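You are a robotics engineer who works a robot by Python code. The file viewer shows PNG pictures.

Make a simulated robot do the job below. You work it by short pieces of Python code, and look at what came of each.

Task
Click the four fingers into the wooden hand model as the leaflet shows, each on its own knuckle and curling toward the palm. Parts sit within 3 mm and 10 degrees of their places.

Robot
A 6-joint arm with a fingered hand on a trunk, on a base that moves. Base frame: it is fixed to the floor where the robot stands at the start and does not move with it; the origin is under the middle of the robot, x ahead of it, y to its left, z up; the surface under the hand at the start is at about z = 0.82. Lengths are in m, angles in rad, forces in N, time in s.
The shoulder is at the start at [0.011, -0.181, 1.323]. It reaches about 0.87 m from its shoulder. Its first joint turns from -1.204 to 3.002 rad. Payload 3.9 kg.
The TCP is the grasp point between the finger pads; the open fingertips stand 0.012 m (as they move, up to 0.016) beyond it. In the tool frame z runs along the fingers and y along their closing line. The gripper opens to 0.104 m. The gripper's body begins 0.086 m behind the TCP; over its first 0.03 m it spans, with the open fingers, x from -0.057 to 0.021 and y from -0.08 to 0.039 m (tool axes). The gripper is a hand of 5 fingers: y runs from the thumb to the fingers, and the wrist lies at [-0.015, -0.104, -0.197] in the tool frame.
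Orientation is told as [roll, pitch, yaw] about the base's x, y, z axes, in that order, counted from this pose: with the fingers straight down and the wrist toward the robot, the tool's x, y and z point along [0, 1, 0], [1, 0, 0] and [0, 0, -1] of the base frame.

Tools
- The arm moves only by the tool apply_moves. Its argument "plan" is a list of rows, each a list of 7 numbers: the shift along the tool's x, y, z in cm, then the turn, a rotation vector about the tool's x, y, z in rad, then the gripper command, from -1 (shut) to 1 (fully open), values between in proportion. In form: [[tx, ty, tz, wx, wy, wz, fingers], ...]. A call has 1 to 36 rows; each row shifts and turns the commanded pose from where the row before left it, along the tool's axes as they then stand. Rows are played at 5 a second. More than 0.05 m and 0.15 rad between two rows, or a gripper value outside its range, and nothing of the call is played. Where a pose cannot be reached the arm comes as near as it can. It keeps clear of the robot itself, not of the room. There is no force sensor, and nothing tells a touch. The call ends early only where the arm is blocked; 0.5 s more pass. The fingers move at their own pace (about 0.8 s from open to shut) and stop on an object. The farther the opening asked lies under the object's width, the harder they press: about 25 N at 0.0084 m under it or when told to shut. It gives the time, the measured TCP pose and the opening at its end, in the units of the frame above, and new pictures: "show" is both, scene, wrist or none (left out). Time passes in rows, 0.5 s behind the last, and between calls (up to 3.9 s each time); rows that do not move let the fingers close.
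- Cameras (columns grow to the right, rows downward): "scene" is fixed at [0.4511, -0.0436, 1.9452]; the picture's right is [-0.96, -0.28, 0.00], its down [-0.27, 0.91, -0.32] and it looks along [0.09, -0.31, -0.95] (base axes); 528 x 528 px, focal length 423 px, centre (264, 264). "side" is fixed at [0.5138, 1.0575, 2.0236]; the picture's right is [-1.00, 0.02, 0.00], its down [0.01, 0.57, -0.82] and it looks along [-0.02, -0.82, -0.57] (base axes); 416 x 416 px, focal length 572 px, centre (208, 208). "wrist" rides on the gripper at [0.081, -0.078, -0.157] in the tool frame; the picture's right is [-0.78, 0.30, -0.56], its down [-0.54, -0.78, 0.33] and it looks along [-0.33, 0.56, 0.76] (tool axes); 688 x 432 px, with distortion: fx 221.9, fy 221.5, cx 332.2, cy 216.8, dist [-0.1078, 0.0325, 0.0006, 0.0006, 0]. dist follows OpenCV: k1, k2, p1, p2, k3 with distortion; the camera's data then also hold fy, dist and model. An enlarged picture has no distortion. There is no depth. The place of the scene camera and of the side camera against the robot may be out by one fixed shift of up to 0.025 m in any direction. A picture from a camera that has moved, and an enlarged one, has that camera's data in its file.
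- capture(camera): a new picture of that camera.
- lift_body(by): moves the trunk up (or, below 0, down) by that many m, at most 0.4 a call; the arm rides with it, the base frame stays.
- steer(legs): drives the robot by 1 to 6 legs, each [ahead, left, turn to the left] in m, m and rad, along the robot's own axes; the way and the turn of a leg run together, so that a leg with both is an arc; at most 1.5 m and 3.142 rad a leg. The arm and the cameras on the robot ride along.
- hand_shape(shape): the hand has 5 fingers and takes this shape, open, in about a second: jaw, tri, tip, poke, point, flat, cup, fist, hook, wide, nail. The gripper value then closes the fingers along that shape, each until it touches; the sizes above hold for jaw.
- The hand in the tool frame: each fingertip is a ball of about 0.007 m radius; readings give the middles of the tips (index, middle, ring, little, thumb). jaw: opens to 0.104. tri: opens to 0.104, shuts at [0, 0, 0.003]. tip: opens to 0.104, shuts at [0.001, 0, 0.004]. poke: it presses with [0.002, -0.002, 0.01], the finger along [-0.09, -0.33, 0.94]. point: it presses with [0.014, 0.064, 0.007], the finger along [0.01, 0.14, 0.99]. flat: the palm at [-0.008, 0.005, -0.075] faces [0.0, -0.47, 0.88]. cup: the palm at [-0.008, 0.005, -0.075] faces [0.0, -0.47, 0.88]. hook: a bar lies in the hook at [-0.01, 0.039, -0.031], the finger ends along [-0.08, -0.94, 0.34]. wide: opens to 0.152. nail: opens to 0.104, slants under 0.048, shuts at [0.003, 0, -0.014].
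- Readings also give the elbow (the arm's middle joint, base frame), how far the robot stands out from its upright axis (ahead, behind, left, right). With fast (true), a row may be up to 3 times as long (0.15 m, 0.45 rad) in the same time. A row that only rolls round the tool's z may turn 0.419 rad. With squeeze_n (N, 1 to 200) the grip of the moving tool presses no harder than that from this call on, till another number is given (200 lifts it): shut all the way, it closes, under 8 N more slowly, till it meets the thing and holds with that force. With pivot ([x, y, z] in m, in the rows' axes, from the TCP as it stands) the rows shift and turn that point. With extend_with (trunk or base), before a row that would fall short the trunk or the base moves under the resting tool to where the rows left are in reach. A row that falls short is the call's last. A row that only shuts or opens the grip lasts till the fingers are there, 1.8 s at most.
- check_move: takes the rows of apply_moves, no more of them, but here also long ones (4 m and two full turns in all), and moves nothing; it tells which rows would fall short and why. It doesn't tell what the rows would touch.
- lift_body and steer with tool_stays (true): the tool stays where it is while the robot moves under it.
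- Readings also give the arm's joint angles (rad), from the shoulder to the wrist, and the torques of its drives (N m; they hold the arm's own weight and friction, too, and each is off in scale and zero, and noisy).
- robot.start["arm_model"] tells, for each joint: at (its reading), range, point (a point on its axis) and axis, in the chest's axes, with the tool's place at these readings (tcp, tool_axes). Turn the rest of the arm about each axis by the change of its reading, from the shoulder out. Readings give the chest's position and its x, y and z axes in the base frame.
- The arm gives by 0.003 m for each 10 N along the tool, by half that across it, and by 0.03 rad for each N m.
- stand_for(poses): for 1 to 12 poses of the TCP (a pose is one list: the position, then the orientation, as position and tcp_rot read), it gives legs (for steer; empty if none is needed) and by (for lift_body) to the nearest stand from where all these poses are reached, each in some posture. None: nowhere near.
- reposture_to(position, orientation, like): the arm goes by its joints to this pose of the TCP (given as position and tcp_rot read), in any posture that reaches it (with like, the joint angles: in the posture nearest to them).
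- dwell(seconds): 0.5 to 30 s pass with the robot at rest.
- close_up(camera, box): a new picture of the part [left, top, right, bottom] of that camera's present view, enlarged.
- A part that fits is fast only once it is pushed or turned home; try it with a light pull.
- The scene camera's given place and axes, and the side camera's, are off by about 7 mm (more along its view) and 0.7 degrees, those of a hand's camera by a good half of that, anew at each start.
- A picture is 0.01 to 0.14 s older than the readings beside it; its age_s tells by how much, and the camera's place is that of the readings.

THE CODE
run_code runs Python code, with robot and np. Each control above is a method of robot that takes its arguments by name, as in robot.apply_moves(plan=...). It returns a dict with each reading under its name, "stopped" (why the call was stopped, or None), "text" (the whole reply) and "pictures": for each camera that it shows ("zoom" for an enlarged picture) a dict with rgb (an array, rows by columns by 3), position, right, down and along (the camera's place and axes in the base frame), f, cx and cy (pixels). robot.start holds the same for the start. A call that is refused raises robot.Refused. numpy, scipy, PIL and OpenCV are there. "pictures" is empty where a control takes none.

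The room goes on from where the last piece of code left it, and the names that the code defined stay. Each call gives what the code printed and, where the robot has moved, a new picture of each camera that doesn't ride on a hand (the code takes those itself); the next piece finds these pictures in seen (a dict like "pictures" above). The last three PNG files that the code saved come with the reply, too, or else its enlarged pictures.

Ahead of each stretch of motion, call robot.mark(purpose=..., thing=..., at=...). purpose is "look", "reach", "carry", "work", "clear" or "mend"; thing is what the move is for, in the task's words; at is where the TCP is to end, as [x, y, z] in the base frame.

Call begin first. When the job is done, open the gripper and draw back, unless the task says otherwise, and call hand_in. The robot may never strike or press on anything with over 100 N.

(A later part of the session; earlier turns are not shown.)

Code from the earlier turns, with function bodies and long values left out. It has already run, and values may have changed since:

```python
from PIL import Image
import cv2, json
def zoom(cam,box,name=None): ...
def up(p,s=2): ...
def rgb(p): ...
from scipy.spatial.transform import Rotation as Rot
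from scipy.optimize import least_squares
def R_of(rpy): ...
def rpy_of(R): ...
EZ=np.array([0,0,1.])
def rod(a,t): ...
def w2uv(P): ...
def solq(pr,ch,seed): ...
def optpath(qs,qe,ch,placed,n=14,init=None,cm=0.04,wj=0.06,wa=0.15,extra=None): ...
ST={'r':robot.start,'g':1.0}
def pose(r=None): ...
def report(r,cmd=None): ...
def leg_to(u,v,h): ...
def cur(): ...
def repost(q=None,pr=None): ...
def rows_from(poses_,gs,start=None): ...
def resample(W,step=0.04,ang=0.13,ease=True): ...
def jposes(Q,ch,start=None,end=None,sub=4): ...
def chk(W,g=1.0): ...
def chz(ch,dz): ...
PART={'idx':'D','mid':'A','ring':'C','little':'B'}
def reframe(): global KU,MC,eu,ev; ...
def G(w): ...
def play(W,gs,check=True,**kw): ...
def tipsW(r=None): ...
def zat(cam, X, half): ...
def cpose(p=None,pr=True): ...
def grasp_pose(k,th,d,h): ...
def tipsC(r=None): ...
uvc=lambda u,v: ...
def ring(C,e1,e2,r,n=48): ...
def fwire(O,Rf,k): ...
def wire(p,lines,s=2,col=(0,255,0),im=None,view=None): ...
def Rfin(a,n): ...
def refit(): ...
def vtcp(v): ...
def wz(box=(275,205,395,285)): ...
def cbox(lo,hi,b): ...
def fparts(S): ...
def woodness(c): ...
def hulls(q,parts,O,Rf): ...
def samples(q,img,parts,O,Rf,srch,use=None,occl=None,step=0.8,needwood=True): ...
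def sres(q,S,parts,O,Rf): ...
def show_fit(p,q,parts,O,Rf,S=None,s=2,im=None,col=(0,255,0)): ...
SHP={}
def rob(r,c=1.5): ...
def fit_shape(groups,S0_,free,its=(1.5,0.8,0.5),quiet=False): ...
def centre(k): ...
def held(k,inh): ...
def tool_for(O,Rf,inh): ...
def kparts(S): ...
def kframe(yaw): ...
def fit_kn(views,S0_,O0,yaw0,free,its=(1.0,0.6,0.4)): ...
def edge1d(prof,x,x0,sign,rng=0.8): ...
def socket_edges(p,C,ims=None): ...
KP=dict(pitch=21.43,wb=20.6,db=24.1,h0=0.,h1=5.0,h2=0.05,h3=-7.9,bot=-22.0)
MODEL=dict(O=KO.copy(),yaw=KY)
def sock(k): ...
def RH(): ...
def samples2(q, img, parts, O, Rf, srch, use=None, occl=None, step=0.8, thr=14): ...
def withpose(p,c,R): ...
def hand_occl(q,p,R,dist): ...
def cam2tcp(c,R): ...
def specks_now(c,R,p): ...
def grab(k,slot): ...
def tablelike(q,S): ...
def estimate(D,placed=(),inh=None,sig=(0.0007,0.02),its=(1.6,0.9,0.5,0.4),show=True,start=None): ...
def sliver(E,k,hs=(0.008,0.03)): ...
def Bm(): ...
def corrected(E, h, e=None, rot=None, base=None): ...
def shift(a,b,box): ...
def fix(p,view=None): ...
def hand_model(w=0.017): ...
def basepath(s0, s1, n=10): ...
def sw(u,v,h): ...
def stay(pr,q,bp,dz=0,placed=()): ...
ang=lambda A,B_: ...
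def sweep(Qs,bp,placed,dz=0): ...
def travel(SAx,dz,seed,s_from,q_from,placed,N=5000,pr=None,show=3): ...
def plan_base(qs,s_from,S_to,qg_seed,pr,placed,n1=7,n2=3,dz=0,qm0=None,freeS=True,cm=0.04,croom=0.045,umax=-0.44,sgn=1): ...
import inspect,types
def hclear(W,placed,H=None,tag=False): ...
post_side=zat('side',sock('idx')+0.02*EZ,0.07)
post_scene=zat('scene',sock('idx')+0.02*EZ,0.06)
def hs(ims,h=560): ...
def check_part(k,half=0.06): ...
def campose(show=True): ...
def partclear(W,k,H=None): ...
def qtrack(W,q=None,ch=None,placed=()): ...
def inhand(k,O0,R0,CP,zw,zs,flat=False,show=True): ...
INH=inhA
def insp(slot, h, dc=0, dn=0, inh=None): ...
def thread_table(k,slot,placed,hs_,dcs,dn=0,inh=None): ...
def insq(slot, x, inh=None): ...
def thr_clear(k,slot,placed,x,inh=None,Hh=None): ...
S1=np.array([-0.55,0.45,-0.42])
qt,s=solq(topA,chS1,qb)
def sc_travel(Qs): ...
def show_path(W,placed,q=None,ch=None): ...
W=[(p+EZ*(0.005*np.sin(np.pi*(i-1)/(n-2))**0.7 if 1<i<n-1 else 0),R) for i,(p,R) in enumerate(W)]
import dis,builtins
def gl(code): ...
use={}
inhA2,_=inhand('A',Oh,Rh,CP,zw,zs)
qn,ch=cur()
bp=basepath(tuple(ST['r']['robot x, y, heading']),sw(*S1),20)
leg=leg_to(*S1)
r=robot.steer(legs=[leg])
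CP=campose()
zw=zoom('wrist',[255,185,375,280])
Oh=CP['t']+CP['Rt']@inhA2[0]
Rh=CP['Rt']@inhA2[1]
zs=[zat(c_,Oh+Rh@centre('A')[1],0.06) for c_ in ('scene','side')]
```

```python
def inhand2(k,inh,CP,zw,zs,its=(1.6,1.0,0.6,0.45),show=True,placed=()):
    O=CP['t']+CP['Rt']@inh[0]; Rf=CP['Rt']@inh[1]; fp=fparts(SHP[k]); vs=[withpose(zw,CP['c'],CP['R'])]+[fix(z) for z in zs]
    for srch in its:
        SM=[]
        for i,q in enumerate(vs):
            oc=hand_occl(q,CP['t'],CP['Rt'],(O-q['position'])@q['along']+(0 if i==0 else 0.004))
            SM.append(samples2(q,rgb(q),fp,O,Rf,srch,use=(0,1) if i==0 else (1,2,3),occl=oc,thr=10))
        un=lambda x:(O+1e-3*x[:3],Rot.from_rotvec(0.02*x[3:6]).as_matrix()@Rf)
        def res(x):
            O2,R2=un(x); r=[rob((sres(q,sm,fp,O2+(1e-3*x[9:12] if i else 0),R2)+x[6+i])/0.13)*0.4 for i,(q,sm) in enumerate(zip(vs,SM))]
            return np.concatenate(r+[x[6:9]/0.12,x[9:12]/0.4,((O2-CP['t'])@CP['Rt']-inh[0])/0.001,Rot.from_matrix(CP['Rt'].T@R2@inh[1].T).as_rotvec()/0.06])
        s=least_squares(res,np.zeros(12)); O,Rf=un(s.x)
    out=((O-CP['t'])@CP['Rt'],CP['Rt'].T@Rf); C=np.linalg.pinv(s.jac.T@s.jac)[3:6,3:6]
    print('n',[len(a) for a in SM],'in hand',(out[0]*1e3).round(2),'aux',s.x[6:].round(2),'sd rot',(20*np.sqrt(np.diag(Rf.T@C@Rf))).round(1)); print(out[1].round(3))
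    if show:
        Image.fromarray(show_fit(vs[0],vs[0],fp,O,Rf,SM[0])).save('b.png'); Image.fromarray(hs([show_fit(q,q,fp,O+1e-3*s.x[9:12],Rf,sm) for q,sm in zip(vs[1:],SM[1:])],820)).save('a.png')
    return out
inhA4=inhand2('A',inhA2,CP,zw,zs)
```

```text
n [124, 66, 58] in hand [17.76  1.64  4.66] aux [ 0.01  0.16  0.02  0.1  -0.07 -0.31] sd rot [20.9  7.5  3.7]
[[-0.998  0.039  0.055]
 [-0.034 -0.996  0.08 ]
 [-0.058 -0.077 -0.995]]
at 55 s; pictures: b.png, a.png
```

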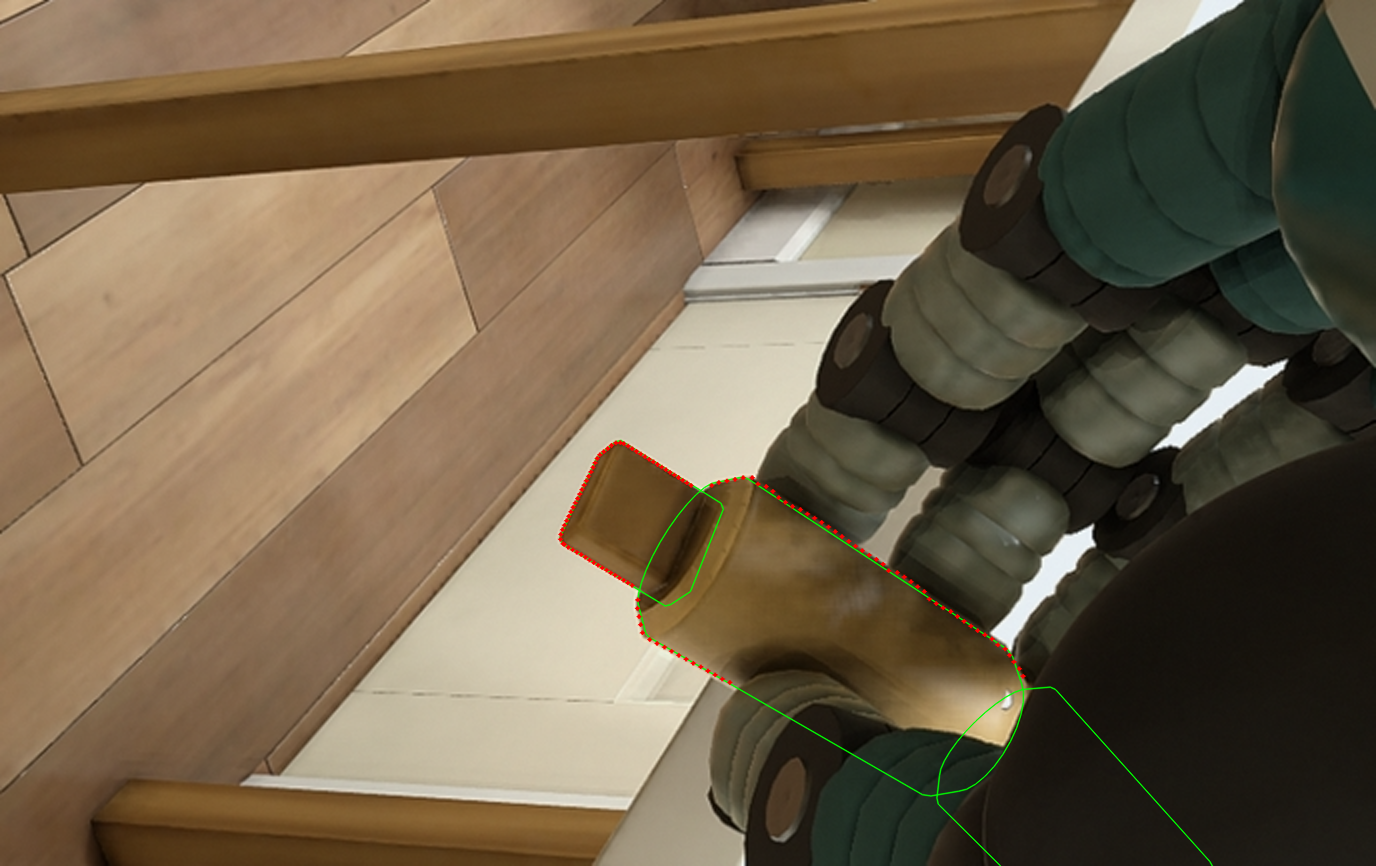

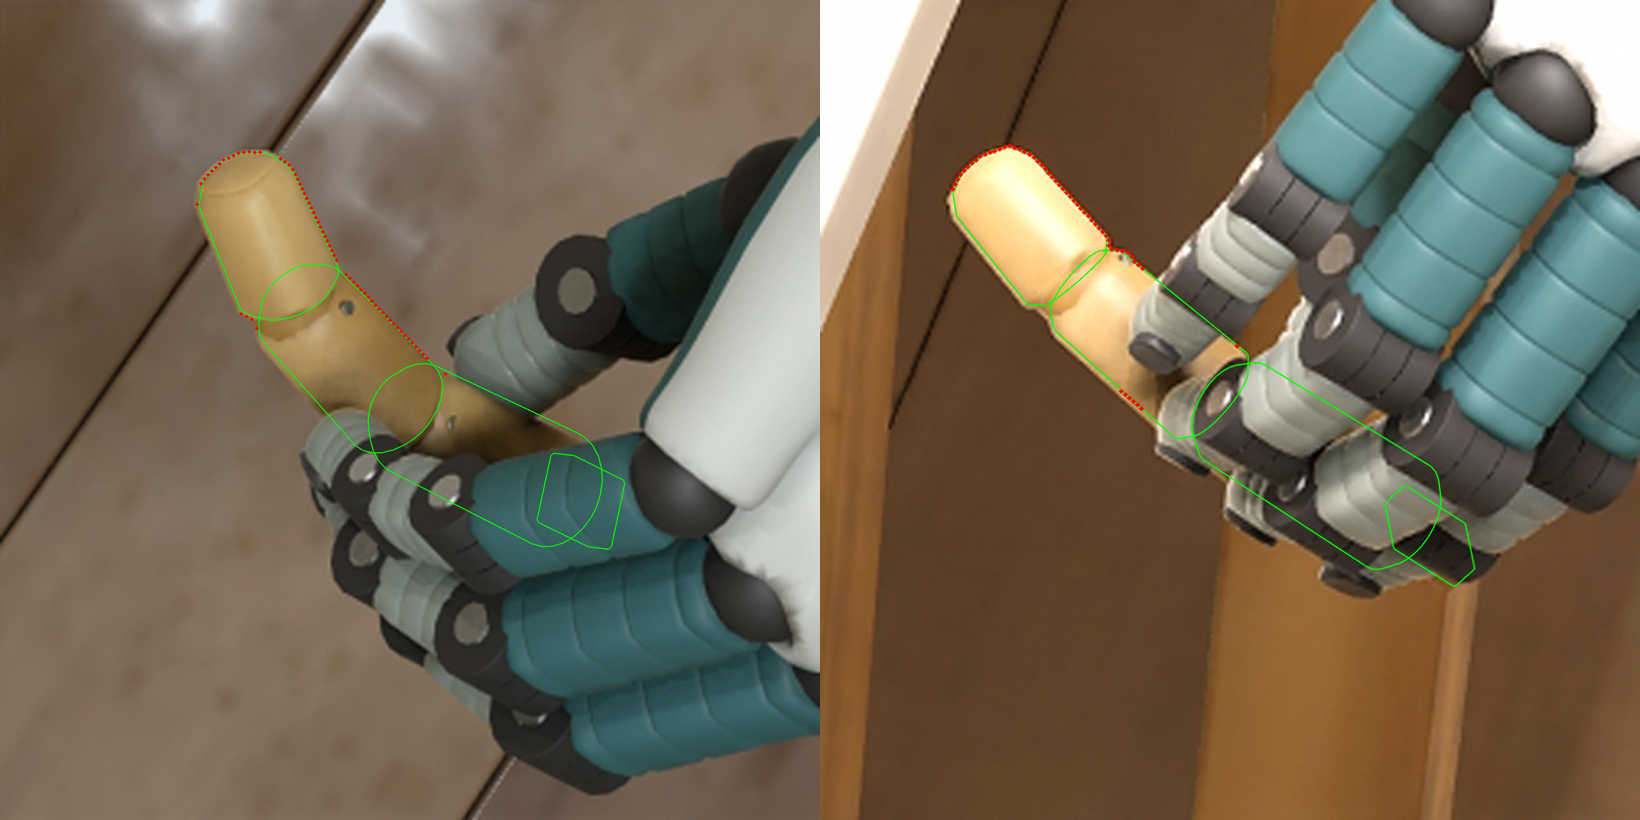

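```python
INH=(inhA4[0],rod(np.array([1.,0,0]),0.0)@inhA4[1])
HM=np.vstack([hand_model(0.0165)[:-1],np.repeat(held('A',INH)[::2],3,0),hand_model(0.0165)[-1:]])
def best_off(k,slot,placed,hs_,dns,inh=None,dcs=np.arange(-0.004,0.021,0.001),yaw=0,tl=0):
    Hh=hand_model(0.0165); print('dn',*['%8.0f'%(d*1e3) for d in dns])
    for h in hs_:
        o=[]
        for dn in dns:
            b=max((min(a[0] for a in thr_clear(k,slot,placed,(h,dc,dn,yaw,tl),inh,Hh)),dc) for dc in dcs); o.append('%5.1f@%2.0f'%(b[0]*1e3,b[1]*1e3))
        print('%3.0f'%(h*1e3),*o)
best_off('A','mid',('idx',),np.arange(0.05,0.004,-0.005),(0,-0.004,-0.008,-0.012,-0.016,-0.02))
thread_table('A','mid',('idx',),[0.012,0.008,0.004,0,-0.005],[-0.003,0,0.003,0.006])
qn,ch=cur(); topA=insq('mid',(0.074,0.010,-0.014,0,0)); qt,s=solq(topA,ch,qt)
Qb,cst=optpath(qn,qt,ch,('idx',),n=9,cm=0.035)
Wd=jposes(Qb,ch,start=ST['cmd'],end=topA)+[insq('mid',(0.06,0.013,-0.016,0,0)),insq('mid',(0.045,0.014,-0.016,0,0))]
W=resample(Wd,step=0.038,ang=0.13); T=show_path(W,('idx',)); print(chk(W,G(0.009)))
```

```text
dn        0       -4       -8      -12      -16      -20
 50   7.4@ 5  10.3@ 8  13.5@11  15.7@12  17.0@12  17.2@11
 45   5.6@ 8   9.1@11  11.3@12  12.9@12  14.0@12  14.4@10
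 40   5.0@13   7.4@12   9.1@12  10.6@12  11.5@12  12.2@10
 35   4.2@12   5.9@12   7.4@12   8.9@12  10.1@11  10.8@10
 30   3.0@11   4.7@11   6.3@11   8.0@11   9.3@11   9.5@10
 25   3.0@10   4.5@10   6.0@10   7.6@10   8.8@10   9.0@ 9
 20   3.4@ 8   4.7@ 8   6.0@ 8   7.5@ 9   8.8@ 8   9.4@ 7
 15   4.1@ 5   5.6@ 6   7.0@ 6   8.4@ 6   9.3@ 6   9.5@ 5
 10   4.2@ 3   6.3@ 3   7.9@ 3   9.0@ 3  10.2@ 3  10.6@ 2
  5   4.1@ 3   6.8@ 2   8.3@ 2   8.9@ 2   9.9@ 2  11.4@ 1
dc [-3.  0.  3.  6.]
[[12.  -1.1  1.6  4.2  2.9  4. ]
 [ 8.  -0.   2.7  4.3  1.9  4. ]
 [ 4.   1.1  3.7  4.1  1.7  4. ]
 [ 0.   2.2  4.8  4.1  1.7  4. ]
 [-5.   3.2  5.9  4.1  1.7 -0.1]]
u v z | q | self room(arm) model(arm) sv | model(hand) room(hand)
[[-0.269 -0.041  0.895 -0.058  1.012  0.828 -1.177  1.707  0.091  0.157  0.184  0.203  0.053  0.121  0.095]
 [-0.237 -0.036  0.911 -0.016  0.999  0.85  -1.137  1.668  0.102  0.156  0.184  0.184  0.054  0.089  0.087]
 [-0.206 -0.03   0.928  0.028  0.982  0.87  -1.101  1.625  0.107  0.155  0.187  0.167  0.056  0.061  0.087]
 [-0.174 -0.024  0.946  0.078  0.96   0.884 -1.077  1.582  0.11   0.153  0.188  0.151  0.058  0.043  0.099]
 [-0.146 -0.017  0.968  0.115  0.942  0.908 -1.037  1.536  0.098  0.151  0.185  0.14   0.06   0.039  0.12 ]
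 [-0.125 -0.009  0.996  0.114  0.939  0.96  -0.948  1.482  0.054  0.15   0.186  0.138  0.061  0.033  0.146]
 [-0.105 -0.     1.025  0.124  0.931  1.008 -0.875  1.433  0.01   0.15   0.188  0.137  0.063  0.04   0.169]
 [-0.089  0.011  1.055  0.128  0.926  1.072 -0.805  1.376 -0.023  0.149  0.193  0.136  0.065  0.036  0.174]
 [-0.069  0.023  1.082  0.164  0.903  1.116 -0.785  1.324 -0.034  0.147  0.199  0.123  0.068  0.033  0.17 ]
 [-0.035  0.018  1.096  0.274  0.846  1.056 -0.85   1.29  -0.042  0.141  0.201  0.104  0.071  0.023  0.147]
 [-0.001  0.009  1.104  0.392  0.785  0.964 -0.929  1.26  -0.05   0.135  0.203  0.084  0.072  0.035  0.12 ]
 [ 0.001 -0.011  1.099  0.379  0.791  0.941 -0.885  1.21  -0.065  0.135  0.194  0.087  0.07   0.028  0.116]
 [ 0.002 -0.015  1.078  0.399  0.763  0.862 -0.896  1.245 -0.121  0.132  0.174  0.079  0.067  0.019  0.105]
 [ 0.002 -0.015  1.069  0.405  0.751  0.831 -0.9    1.258 -0.146  0.131  0.165  0.077  0.065  0.012  0.101]]
every row is in reach
fingertips at the last pose, as now bent (base frame): [[0.533, -0.258, 1.062], [0.533, -0.257, 1.08], [0.531, -0.258, 1.095], [0.52, -0.254, 1.112], [0.523, -0.283, 1.069]]
at 55 s; pictures: scene, side
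```

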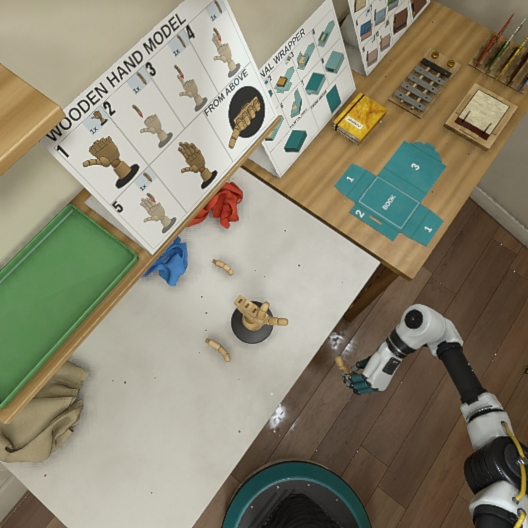

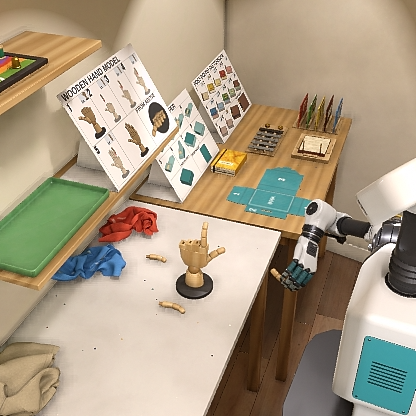

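```python
Wd=jposes(Qb,ch,start=ST['cmd'],end=topA)+[insq('mid',(0.06,0.012,-0.016,0,0)),insq('mid',(0.046,0.012,-0.016,0,0))]
W=resample(Wd,step=0.036,ang=0.13); print([round(d*1e3) for d,i in hclear(W,('idx',))])
r=play(W,G(0.009)); print(r['fingertips'])
D=grab('A','mid'); CP=campose()
Oh=CP['t']+CP['Rt']@INH[0]; Rh=CP['Rt']@INH[1]
zw=zoom('wrist',[255,185,375,280]); zs=[zat(c_,Oh+Rh@centre('A')[1]*0.6,0.06) for c_ in ('scene','side')]
inhA5=inhand2('A',INH,CP,zw,zs)
```

```text
[123, 93, 66, 46, 40, 33, 36, 42, 35, 30, 23, 36, 27, 20, 15]
t 59.4 stopped None pos [ 0.5263 -0.2698  1.0702] uv [ 0.0022 -0.011   1.0702] w 0.0165 q [ 0.374  0.757  0.887 -0.89   1.229 -0.126]
  err mm [1.18 1.96 0.08] mrad [1.5 3.2 1.2]
[[0.0062, 0.0149, 0.0038], [-0.0108, 0.0148, 0.0027], [-0.0287, 0.013, 0.0002], [-0.0429, 0.0124, -0.0125], [0.0001, -0.0118, 0.0013]]
specks 7 rms 0.61 dcam [-0.05 -0.9  -1.46] [ 1.7 -0.4  0.6] tcp-cmd mm [ 0.13  3.29 -1.07] mrad [2.4 1.2 2.6] raw tcp-cmd [0.23 4.19 0.26]
n [108, 72, 55] in hand [16.91  1.74  5.29] aux [-0.05  0.02  0.03  0.17 -0.31  0.09] sd rot [16.7  6.6  3.8]
[[-0.998  0.028  0.061]
 [-0.024 -0.997  0.07 ]
 [-0.063 -0.068 -0.996]]
at 59 s; pictures: scene, side, b.png, a.png
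```

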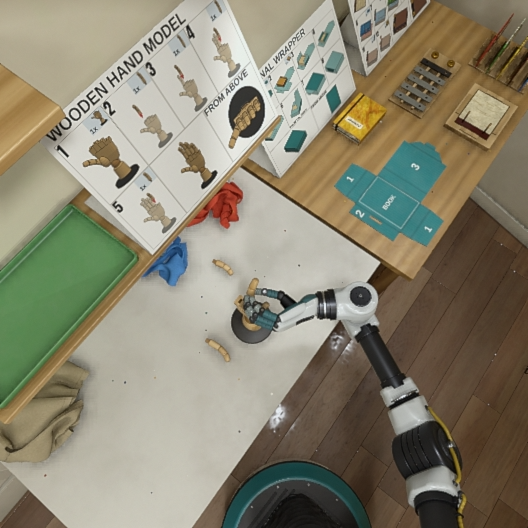

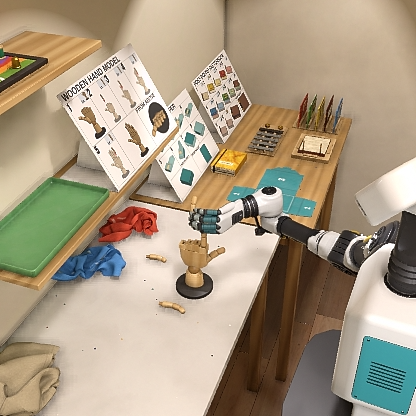

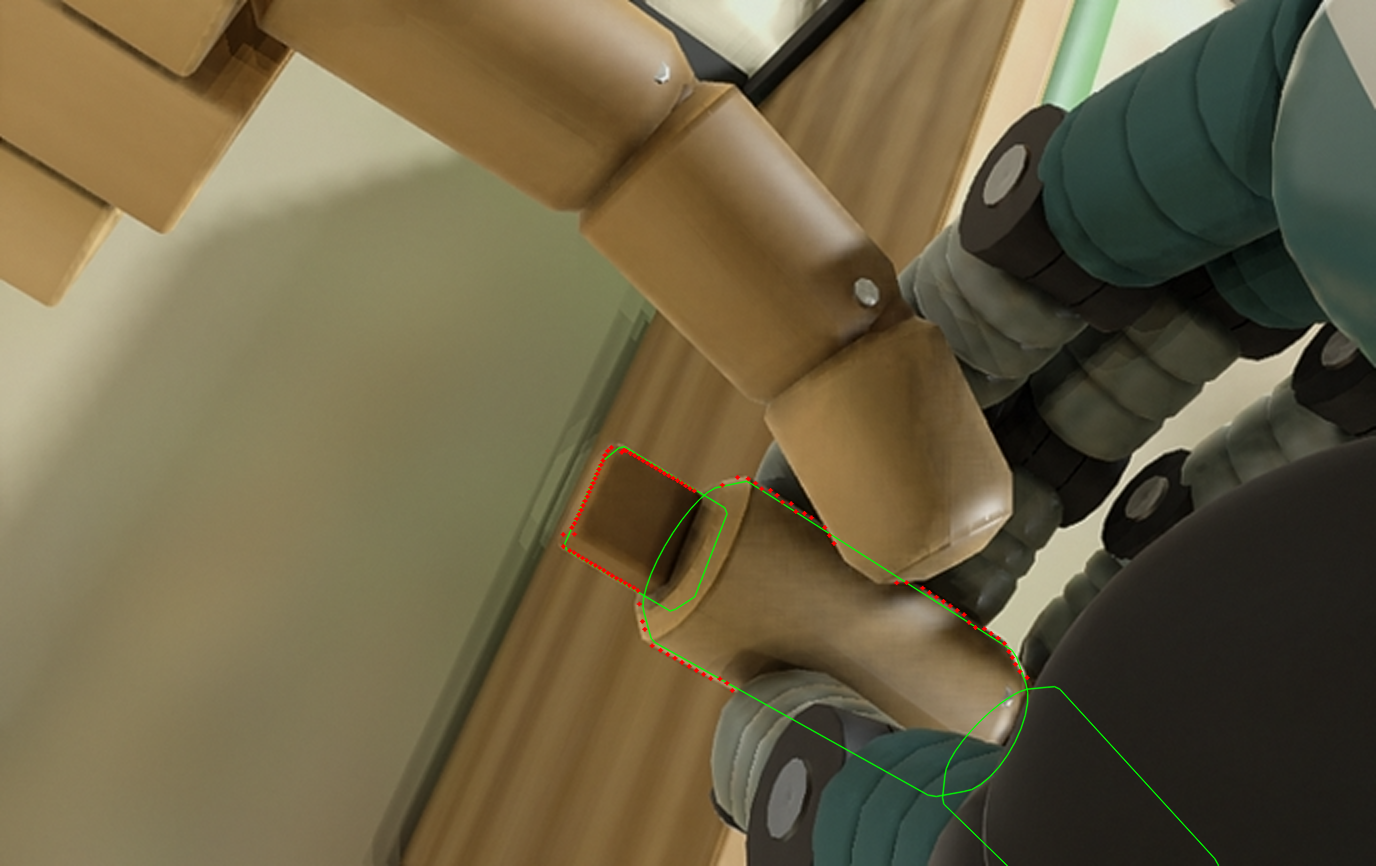

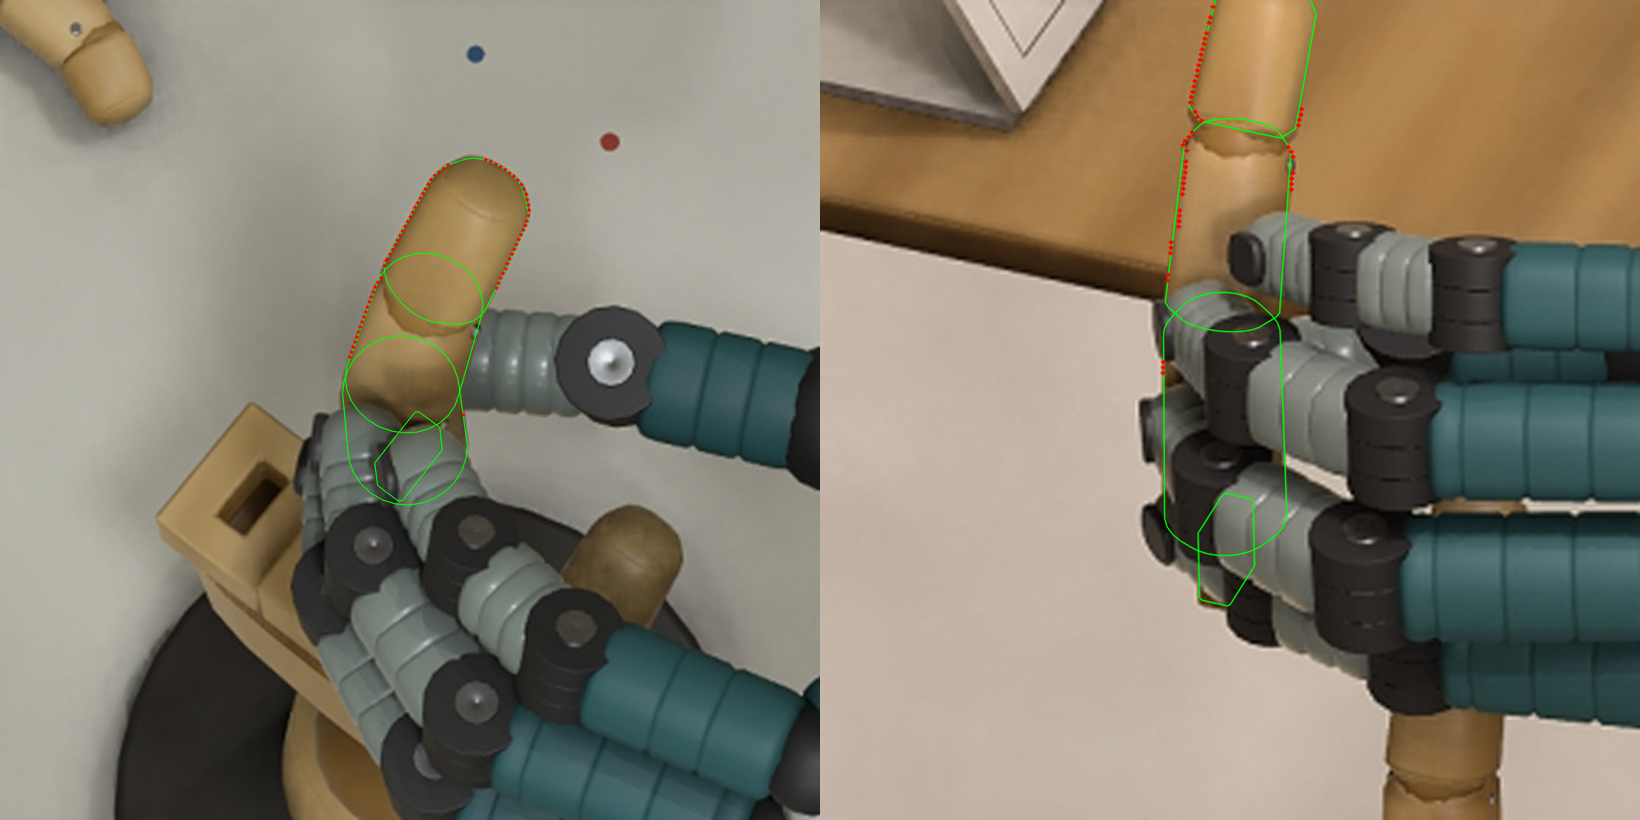

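```python
PL={}
# pose of the placed index finger from the two fixed cameras
def fit_placed(slot,views,placed=(),its=(0.9,0.6,0.45)):
    k=PART[slot]; fp=fparts(SHP[k]); O,Rf=sock(slot),RH(); vs=[fix(z) for z in views]
    for srch in its:
        SM=[]
        for q in vs:
            HH=[u[h].astype(np.float32) for s in placed for u,h in hulls(q,fparts(SHP[PART[s]])[1:],*PL[s])]+[u[h].astype(np.float32) for u,h in hulls(q,kparts(KP),MODEL['O'],kframe(MODEL['yaw']))]; kk=q['f']/((O-q['position'])@q['along'])*1e-3
            SM.append(tablelike(q,samples(q,rgb(q),fp,O,Rf,srch,use=(1,2,3),step=0.5,occl=lambda x:any(cv2.pointPolygonTest(h,(float(x[0]),float(x[1])),True)>-1.0*kk for h in HH))))
        un=lambda x:(O+1e-3*x[:3],Rot.from_rotvec(0.02*x[3:6]).as_matrix()@Rf)
        def res(x):
            O2,R2=un(x); return np.concatenate([rob((sres(q,sm,fp,O2,R2)+x[6+i])/0.13)*0.4 for i,(q,sm) in enumerate(zip(vs,SM))]+[x[6:]/0.12,(O2-sock(slot))/0.0004,Rot.from_matrix(R2@RH().T).as_rotvec()/0.02])
        s=least_squares(res,np.zeros(6+len(vs))); O,Rf=un(s.x)
    print(slot,[len(a) for a in SM],'off (n,c,z) mm',((O-sock(slot))@Bm()*1e3).round(2),'rot',(Rot.from_matrix(Rf@RH().T).as_rotvec()@Bm()*1e3).round(1),s.x[6:].round(2)); return O,Rf
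PL['idx']=fit_placed('idx',[post_side,post_scene])
zw2=zoom('wrist',[215,140,375,270]); qw=withpose(zw2,CP['c'],CP['R'])
im=show_fit(qw,qw,kparts(KP),MODEL['O'],kframe(MODEL['yaw']),None); im=show_fit(qw,qw,fparts(SHP['D'])[1:],*PL['idx'],None,im=im,col=(0,255,255)); Image.fromarray(im).save('b.png')
zt6=zoom('wrist',[290,222,340,262]); Image.fromarray(up(zt6,2)).save('a.png'); print(rgb(zt6).shape,zt6['f'],zw2['f'])
```

```text
idx [183, 35] off (n,c,z) mm [-0.03 -0.01 -0.03] rot [-7.4 -3.  -5.4] [ 0.05 -0.02]
(433, 688, 3) 2378.6 709.3
at 59 s; pictures: b.png, a.png
```

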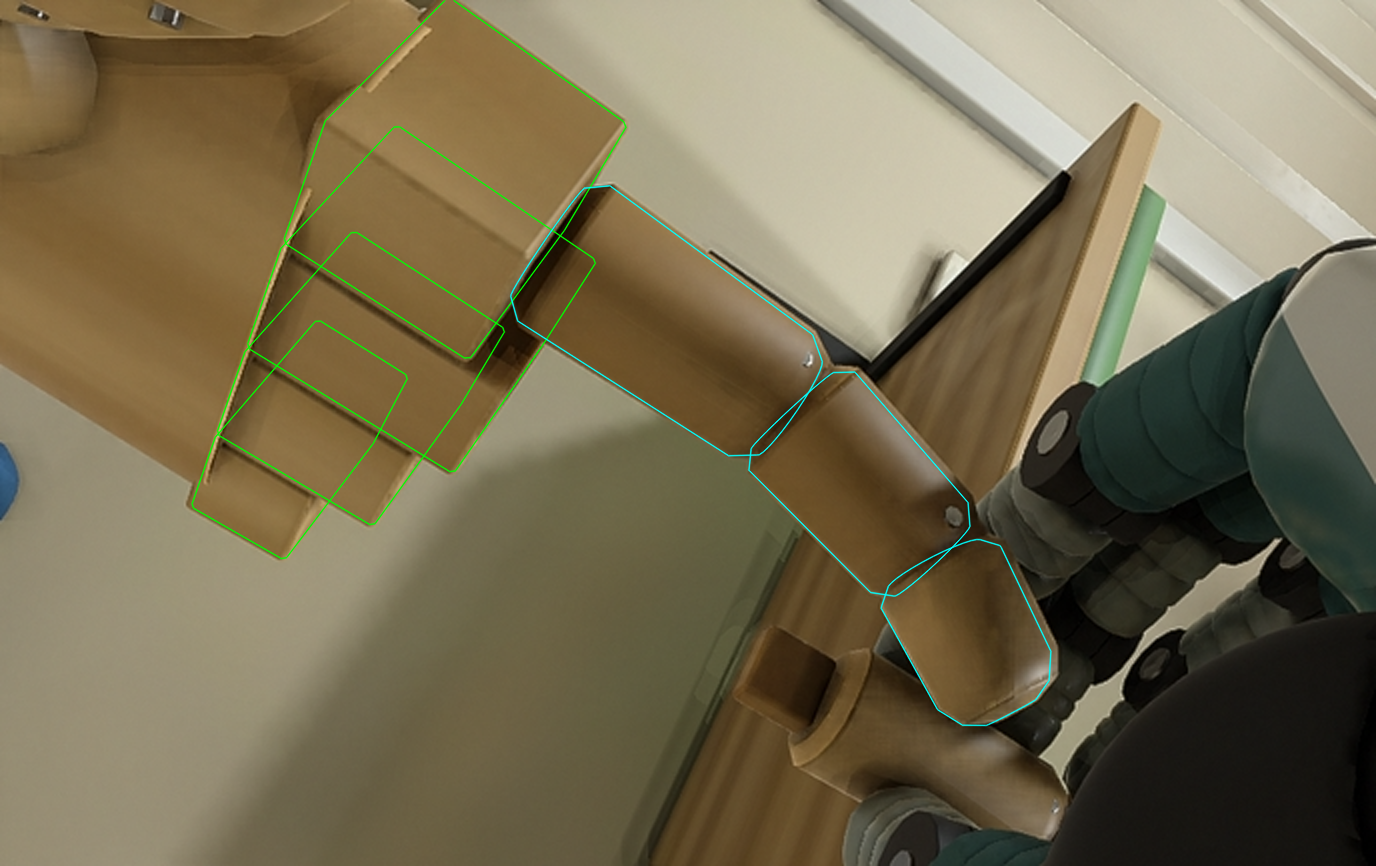

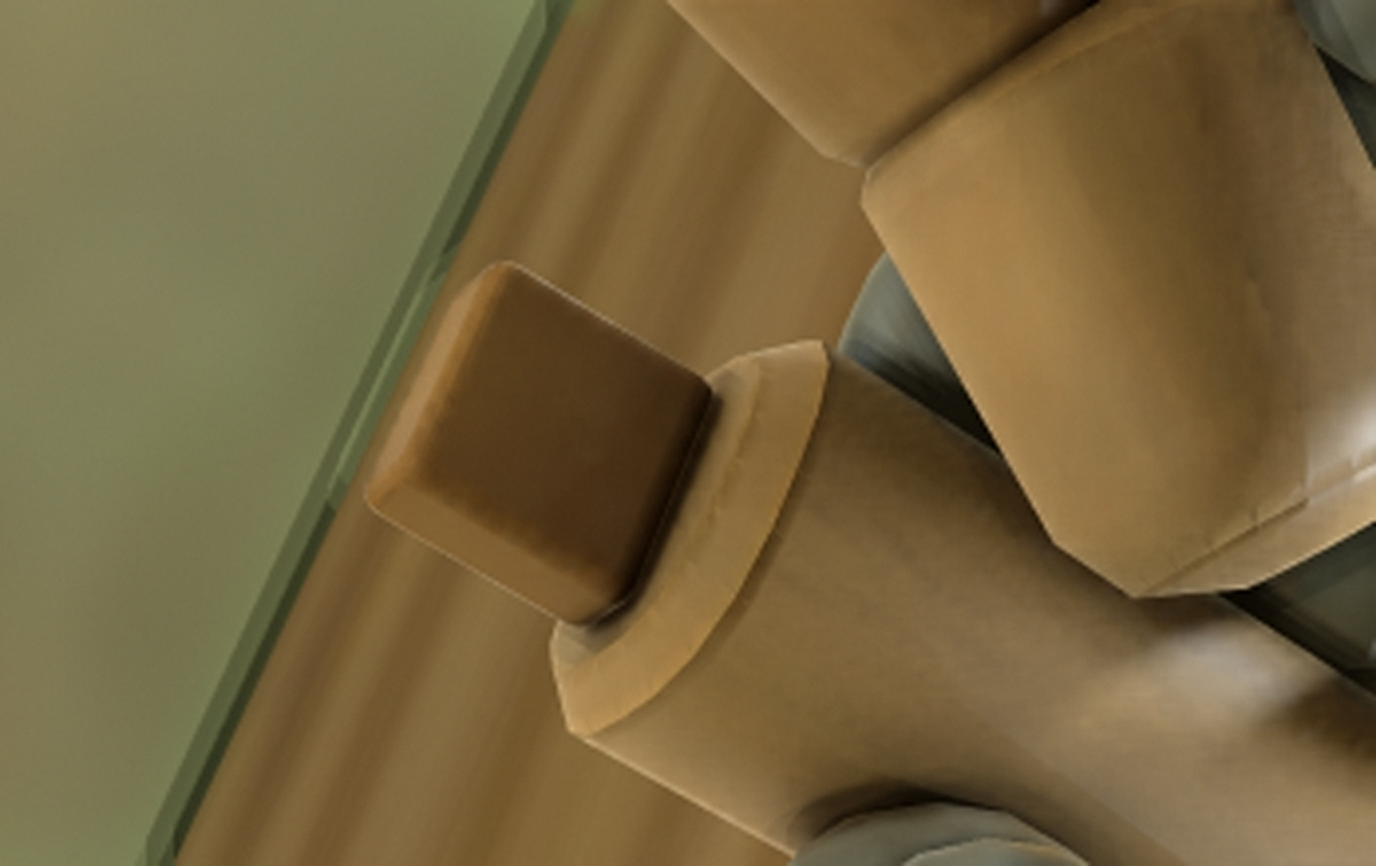

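```python
INH=(np.array([0.0175,0.0015,0.0049]),inhA5[1])
HM=np.vstack([hand_model(0.0165)[:-1],np.repeat(held('A',INH)[::2],3,0),hand_model(0.0165)[-1:]])
xs=[(0.039,0.0135,-0.016),(0.031,0.0128,-0.016),(0.024,0.0105,-0.0145),(0.018,0.0072,-0.0105),(0.0135,0.0042,-0.0052),(0.0105,0.0022,-0.0012),(0.008,0.0012,0),(0.0065,0.001,0)]
W=[insq('mid',x+(0,0)) for x in xs]; print([round(d*1e3,1) for d,i in hclear(W,('idx',))])
r=play(W,G(0.009)); print(r['fingertips'],r['joint torques'])
D=grab('A','mid'); E=estimate(D,placed=('idx',))
```

```text
[np.float64(10.3), np.float64(8.3), np.float64(8.4), np.float64(7.2), np.float64(6.0), np.float64(4.3), np.float64(3.6), np.float64(3.9)]
t 61.5 stopped None pos [ 0.5142 -0.2525  1.0311] uv [-0.0155  0.0005  1.0311] w 0.0161 q [ 0.284  0.73   0.906 -0.843  1.201 -0.199]
  err mm [-0.04  3.03  0.72] mrad [-1.1  4.3  2. ]
[[0.0056, 0.0151, 0.0034], [-0.0108, 0.0148, 0.0027], [-0.0281, 0.0141, 0.0], [-0.0429, 0.0124, -0.0125], [0.0001, -0.0118, 0.0013]] [11.16, 12.24, 0.86, 6.91, 1.53, 0.22, 0.2]
tenon end vs socket (n,c,z) mm [ 0.81 -1.1   5.96] sd [0.32 0.2  0.14] rot mrad (n,c,z) [ 13.4 -26.6  25.7] sd [ 3.2  6.  14.9] | n 7 105 46 [124, 66] [ 0.34 -0.02  0.22  0.03  0.01]
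  in hand [17.96  1.12  4.95] [-21.8  24.6 -11.8] tcp-cmd [ 0.53 -2.64 -0.09]
at 62 s; pictures: scene, side, b.png, c.png
```

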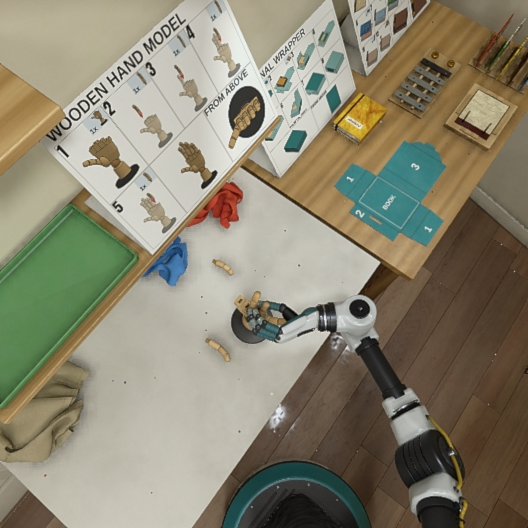

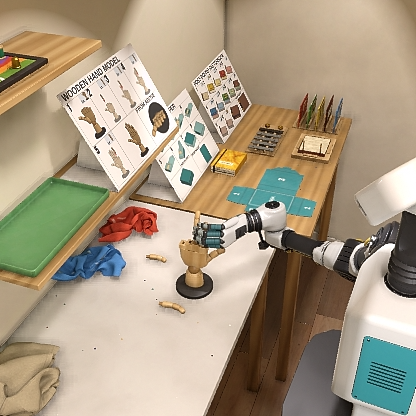

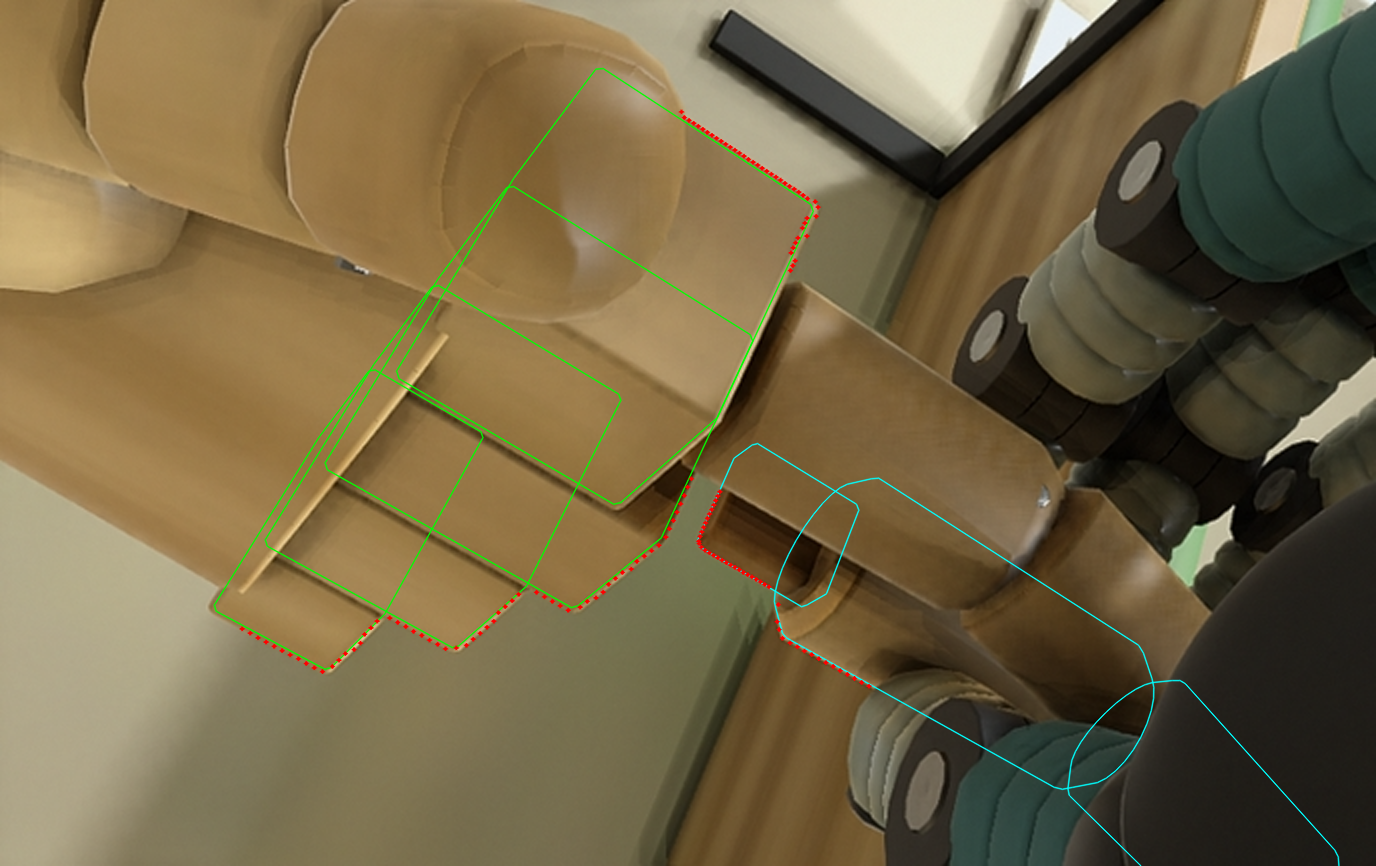

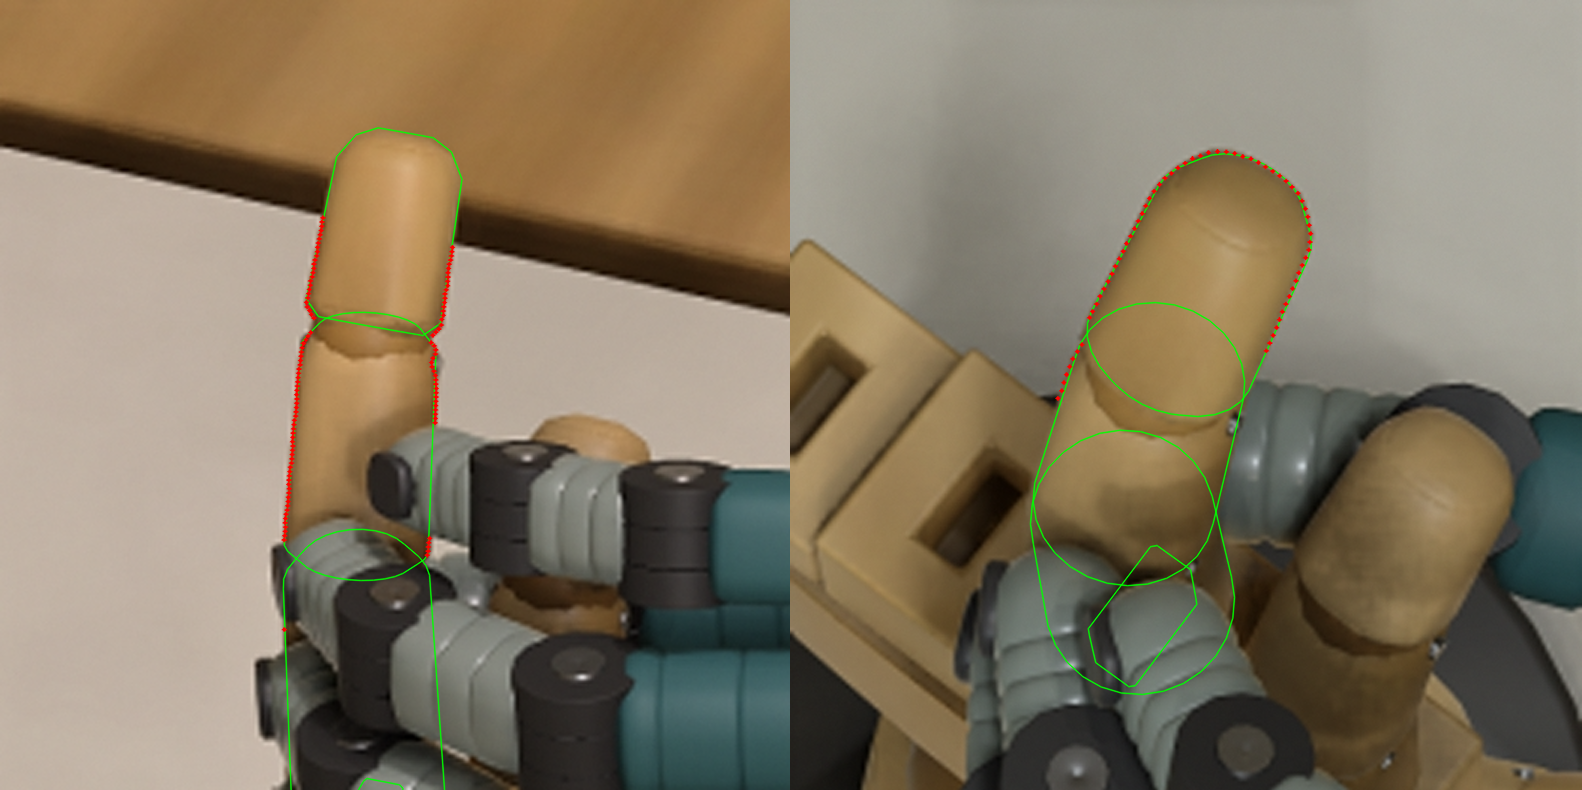

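```python
z1=zat('side',sock('mid')+0.02*EZ,0.04); z2=zat('scene',sock('mid')+0.02*EZ,0.035); ims=[]
for z in (z1,z2):
    q=fix(z); im=show_fit(q,q,fparts(SHP['A']),E['O'],E['Rf'],None); im=show_fit(q,q,kparts(KP),MODEL['O'],kframe(MODEL['yaw']),None,im=im,col=(0,255,255)); im=show_fit(q,q,fparts(SHP['D'])[1:],*PL['idx'],None,im=im,col=(255,255,0)); ims.append(im)
Image.fromarray(hs(ims,830)).save('a.png')
E2=estimate(D,placed=('idx',),inh=E['inh'],show=False); E3=estimate(D,placed=('idx',),inh=inhA4,show=False,sig=(0.0015,0.04))
Image.fromarray(up(z1,2)).save('c.png')
```

```text
tenon end vs socket (n,c,z) mm [ 0.83 -1.07  5.93] sd [0.33 0.2  0.14] rot mrad (n,c,z) [ 13.6 -26.1  31.7] sd [ 3.2  6.1 14.8] | n 7 105 46 [124, 65] [ 0.33 -0.04  0.21  0.04  0.01]
  in hand [17.98  1.1   4.92] [-6.  -0.6 -0.6] tcp-cmd [ 0.52 -2.64 -0.09]
tenon end vs socket (n,c,z) mm [ 0.86 -1.06  5.93] sd [0.46 0.26 0.16] rot mrad (n,c,z) [ 13.8 -26.6  30.3] sd [ 3.9  8.9 22.3] | n 7 105 46 [123, 66] [ 0.33 -0.04  0.21  0.04  0.01]
  in hand [17.99  1.09  4.9 ] [-35.5  19.4 -23.7] tcp-cmd [ 0.52 -2.64 -0.09]
at 62 s; pictures: a.png, c.png
```

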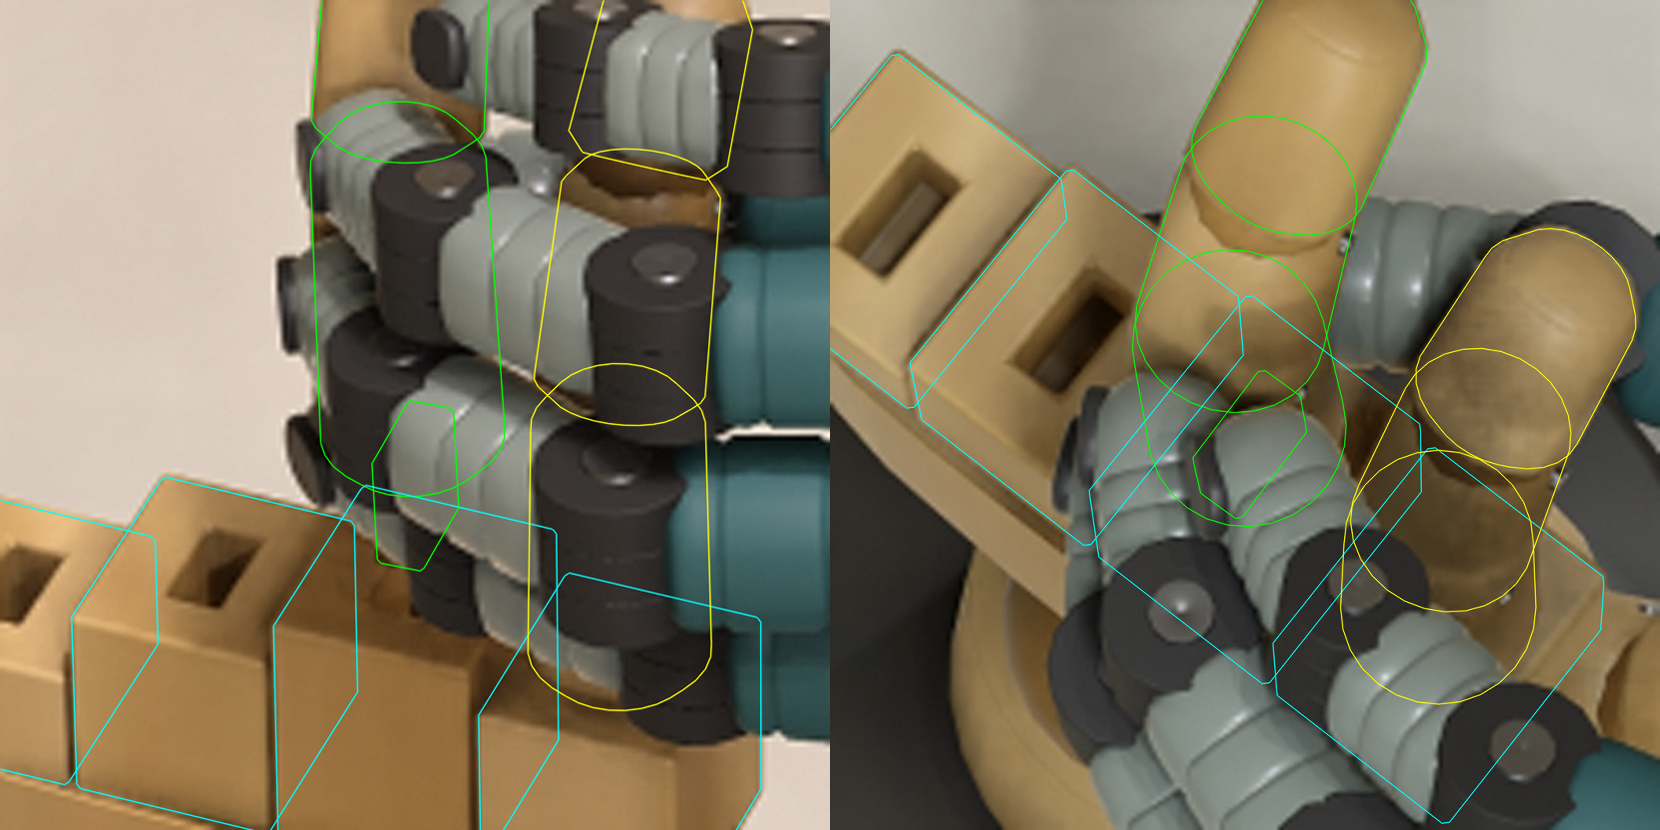

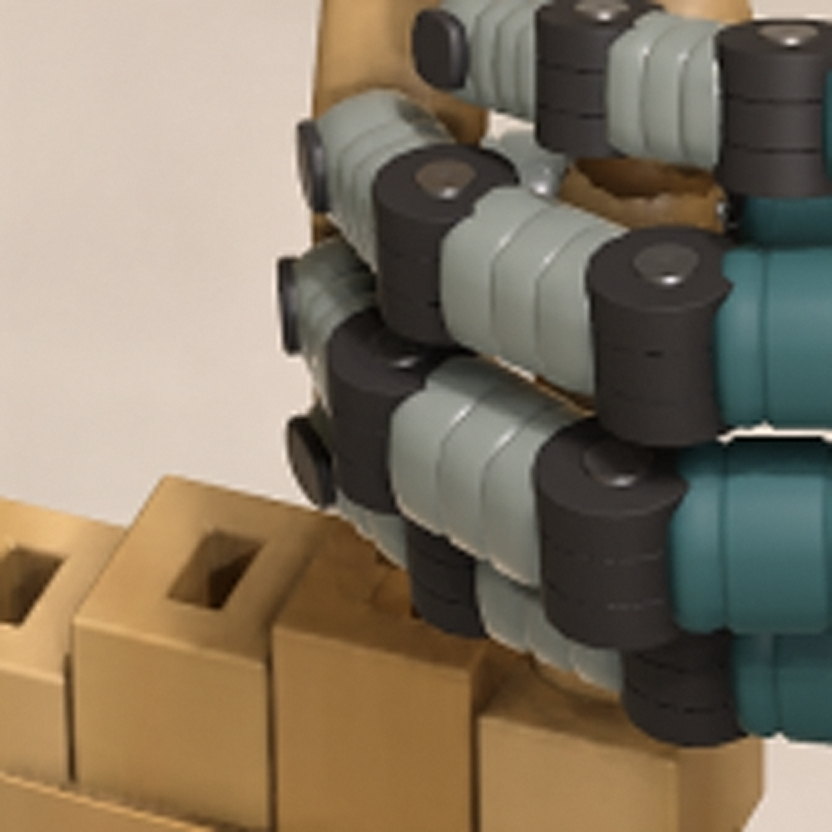

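```python
INH=E2['inh']
tg=corrected(E2,2.2,e=[0.7,-0.9,5.93],rot=[13,-25,22])
def between(a,b,ts):
    w=Rot.from_matrix(b[1]@a[1].T).as_rotvec(); return [(a[0]+(b[0]-a[0])*t,Rot.from_rotvec(w*t).as_matrix()@a[1]) for t in ts]
r=play(between(ST['cmd'],tg,(0.45,0.85,1.0)),G(0.009)); print(r['fingertips'],r['joint torques'])
D=grab('A','mid'); E=estimate(D,placed=('idx',))
```

```text
t 62.5 stopped None pos [ 0.5136 -0.2543  1.0277] uv [-0.0153 -0.0014  1.0277] w 0.0168 q [ 0.267  0.716  0.906 -0.799  1.182 -0.241]
  err mm [-0.15  2.32  1.16] mrad [-1.3  2.  -0.5]
[[0.0053, 0.0154, 0.0047], [-0.0108, 0.0148, 0.0027], [-0.0282, 0.0137, 0.0003], [-0.0429, 0.0124, -0.0125], [0.0009, -0.0125, 0.0022]] [11.4, 11.32, 1.0, 6.53, 1.48, 0.23, 0.07]
tenon end vs socket (n,c,z) mm [ 0.5  -1.42  1.55] sd [0.2  0.16 0.22] rot mrad (n,c,z) [-36.1  16.7  10.8] sd [ 2.9  4.8 12.5] | n 6 98 30 [132, 71] [ 0.36 -0.06  0.23  0.02 -0.01]
  in hand [18.31  1.8   5.11] [ -3.4 -16.9  31.9] tcp-cmd [ 1.27 -2.72 -0.42]
at 62 s; pictures: scene, side, b.png, c.png
```

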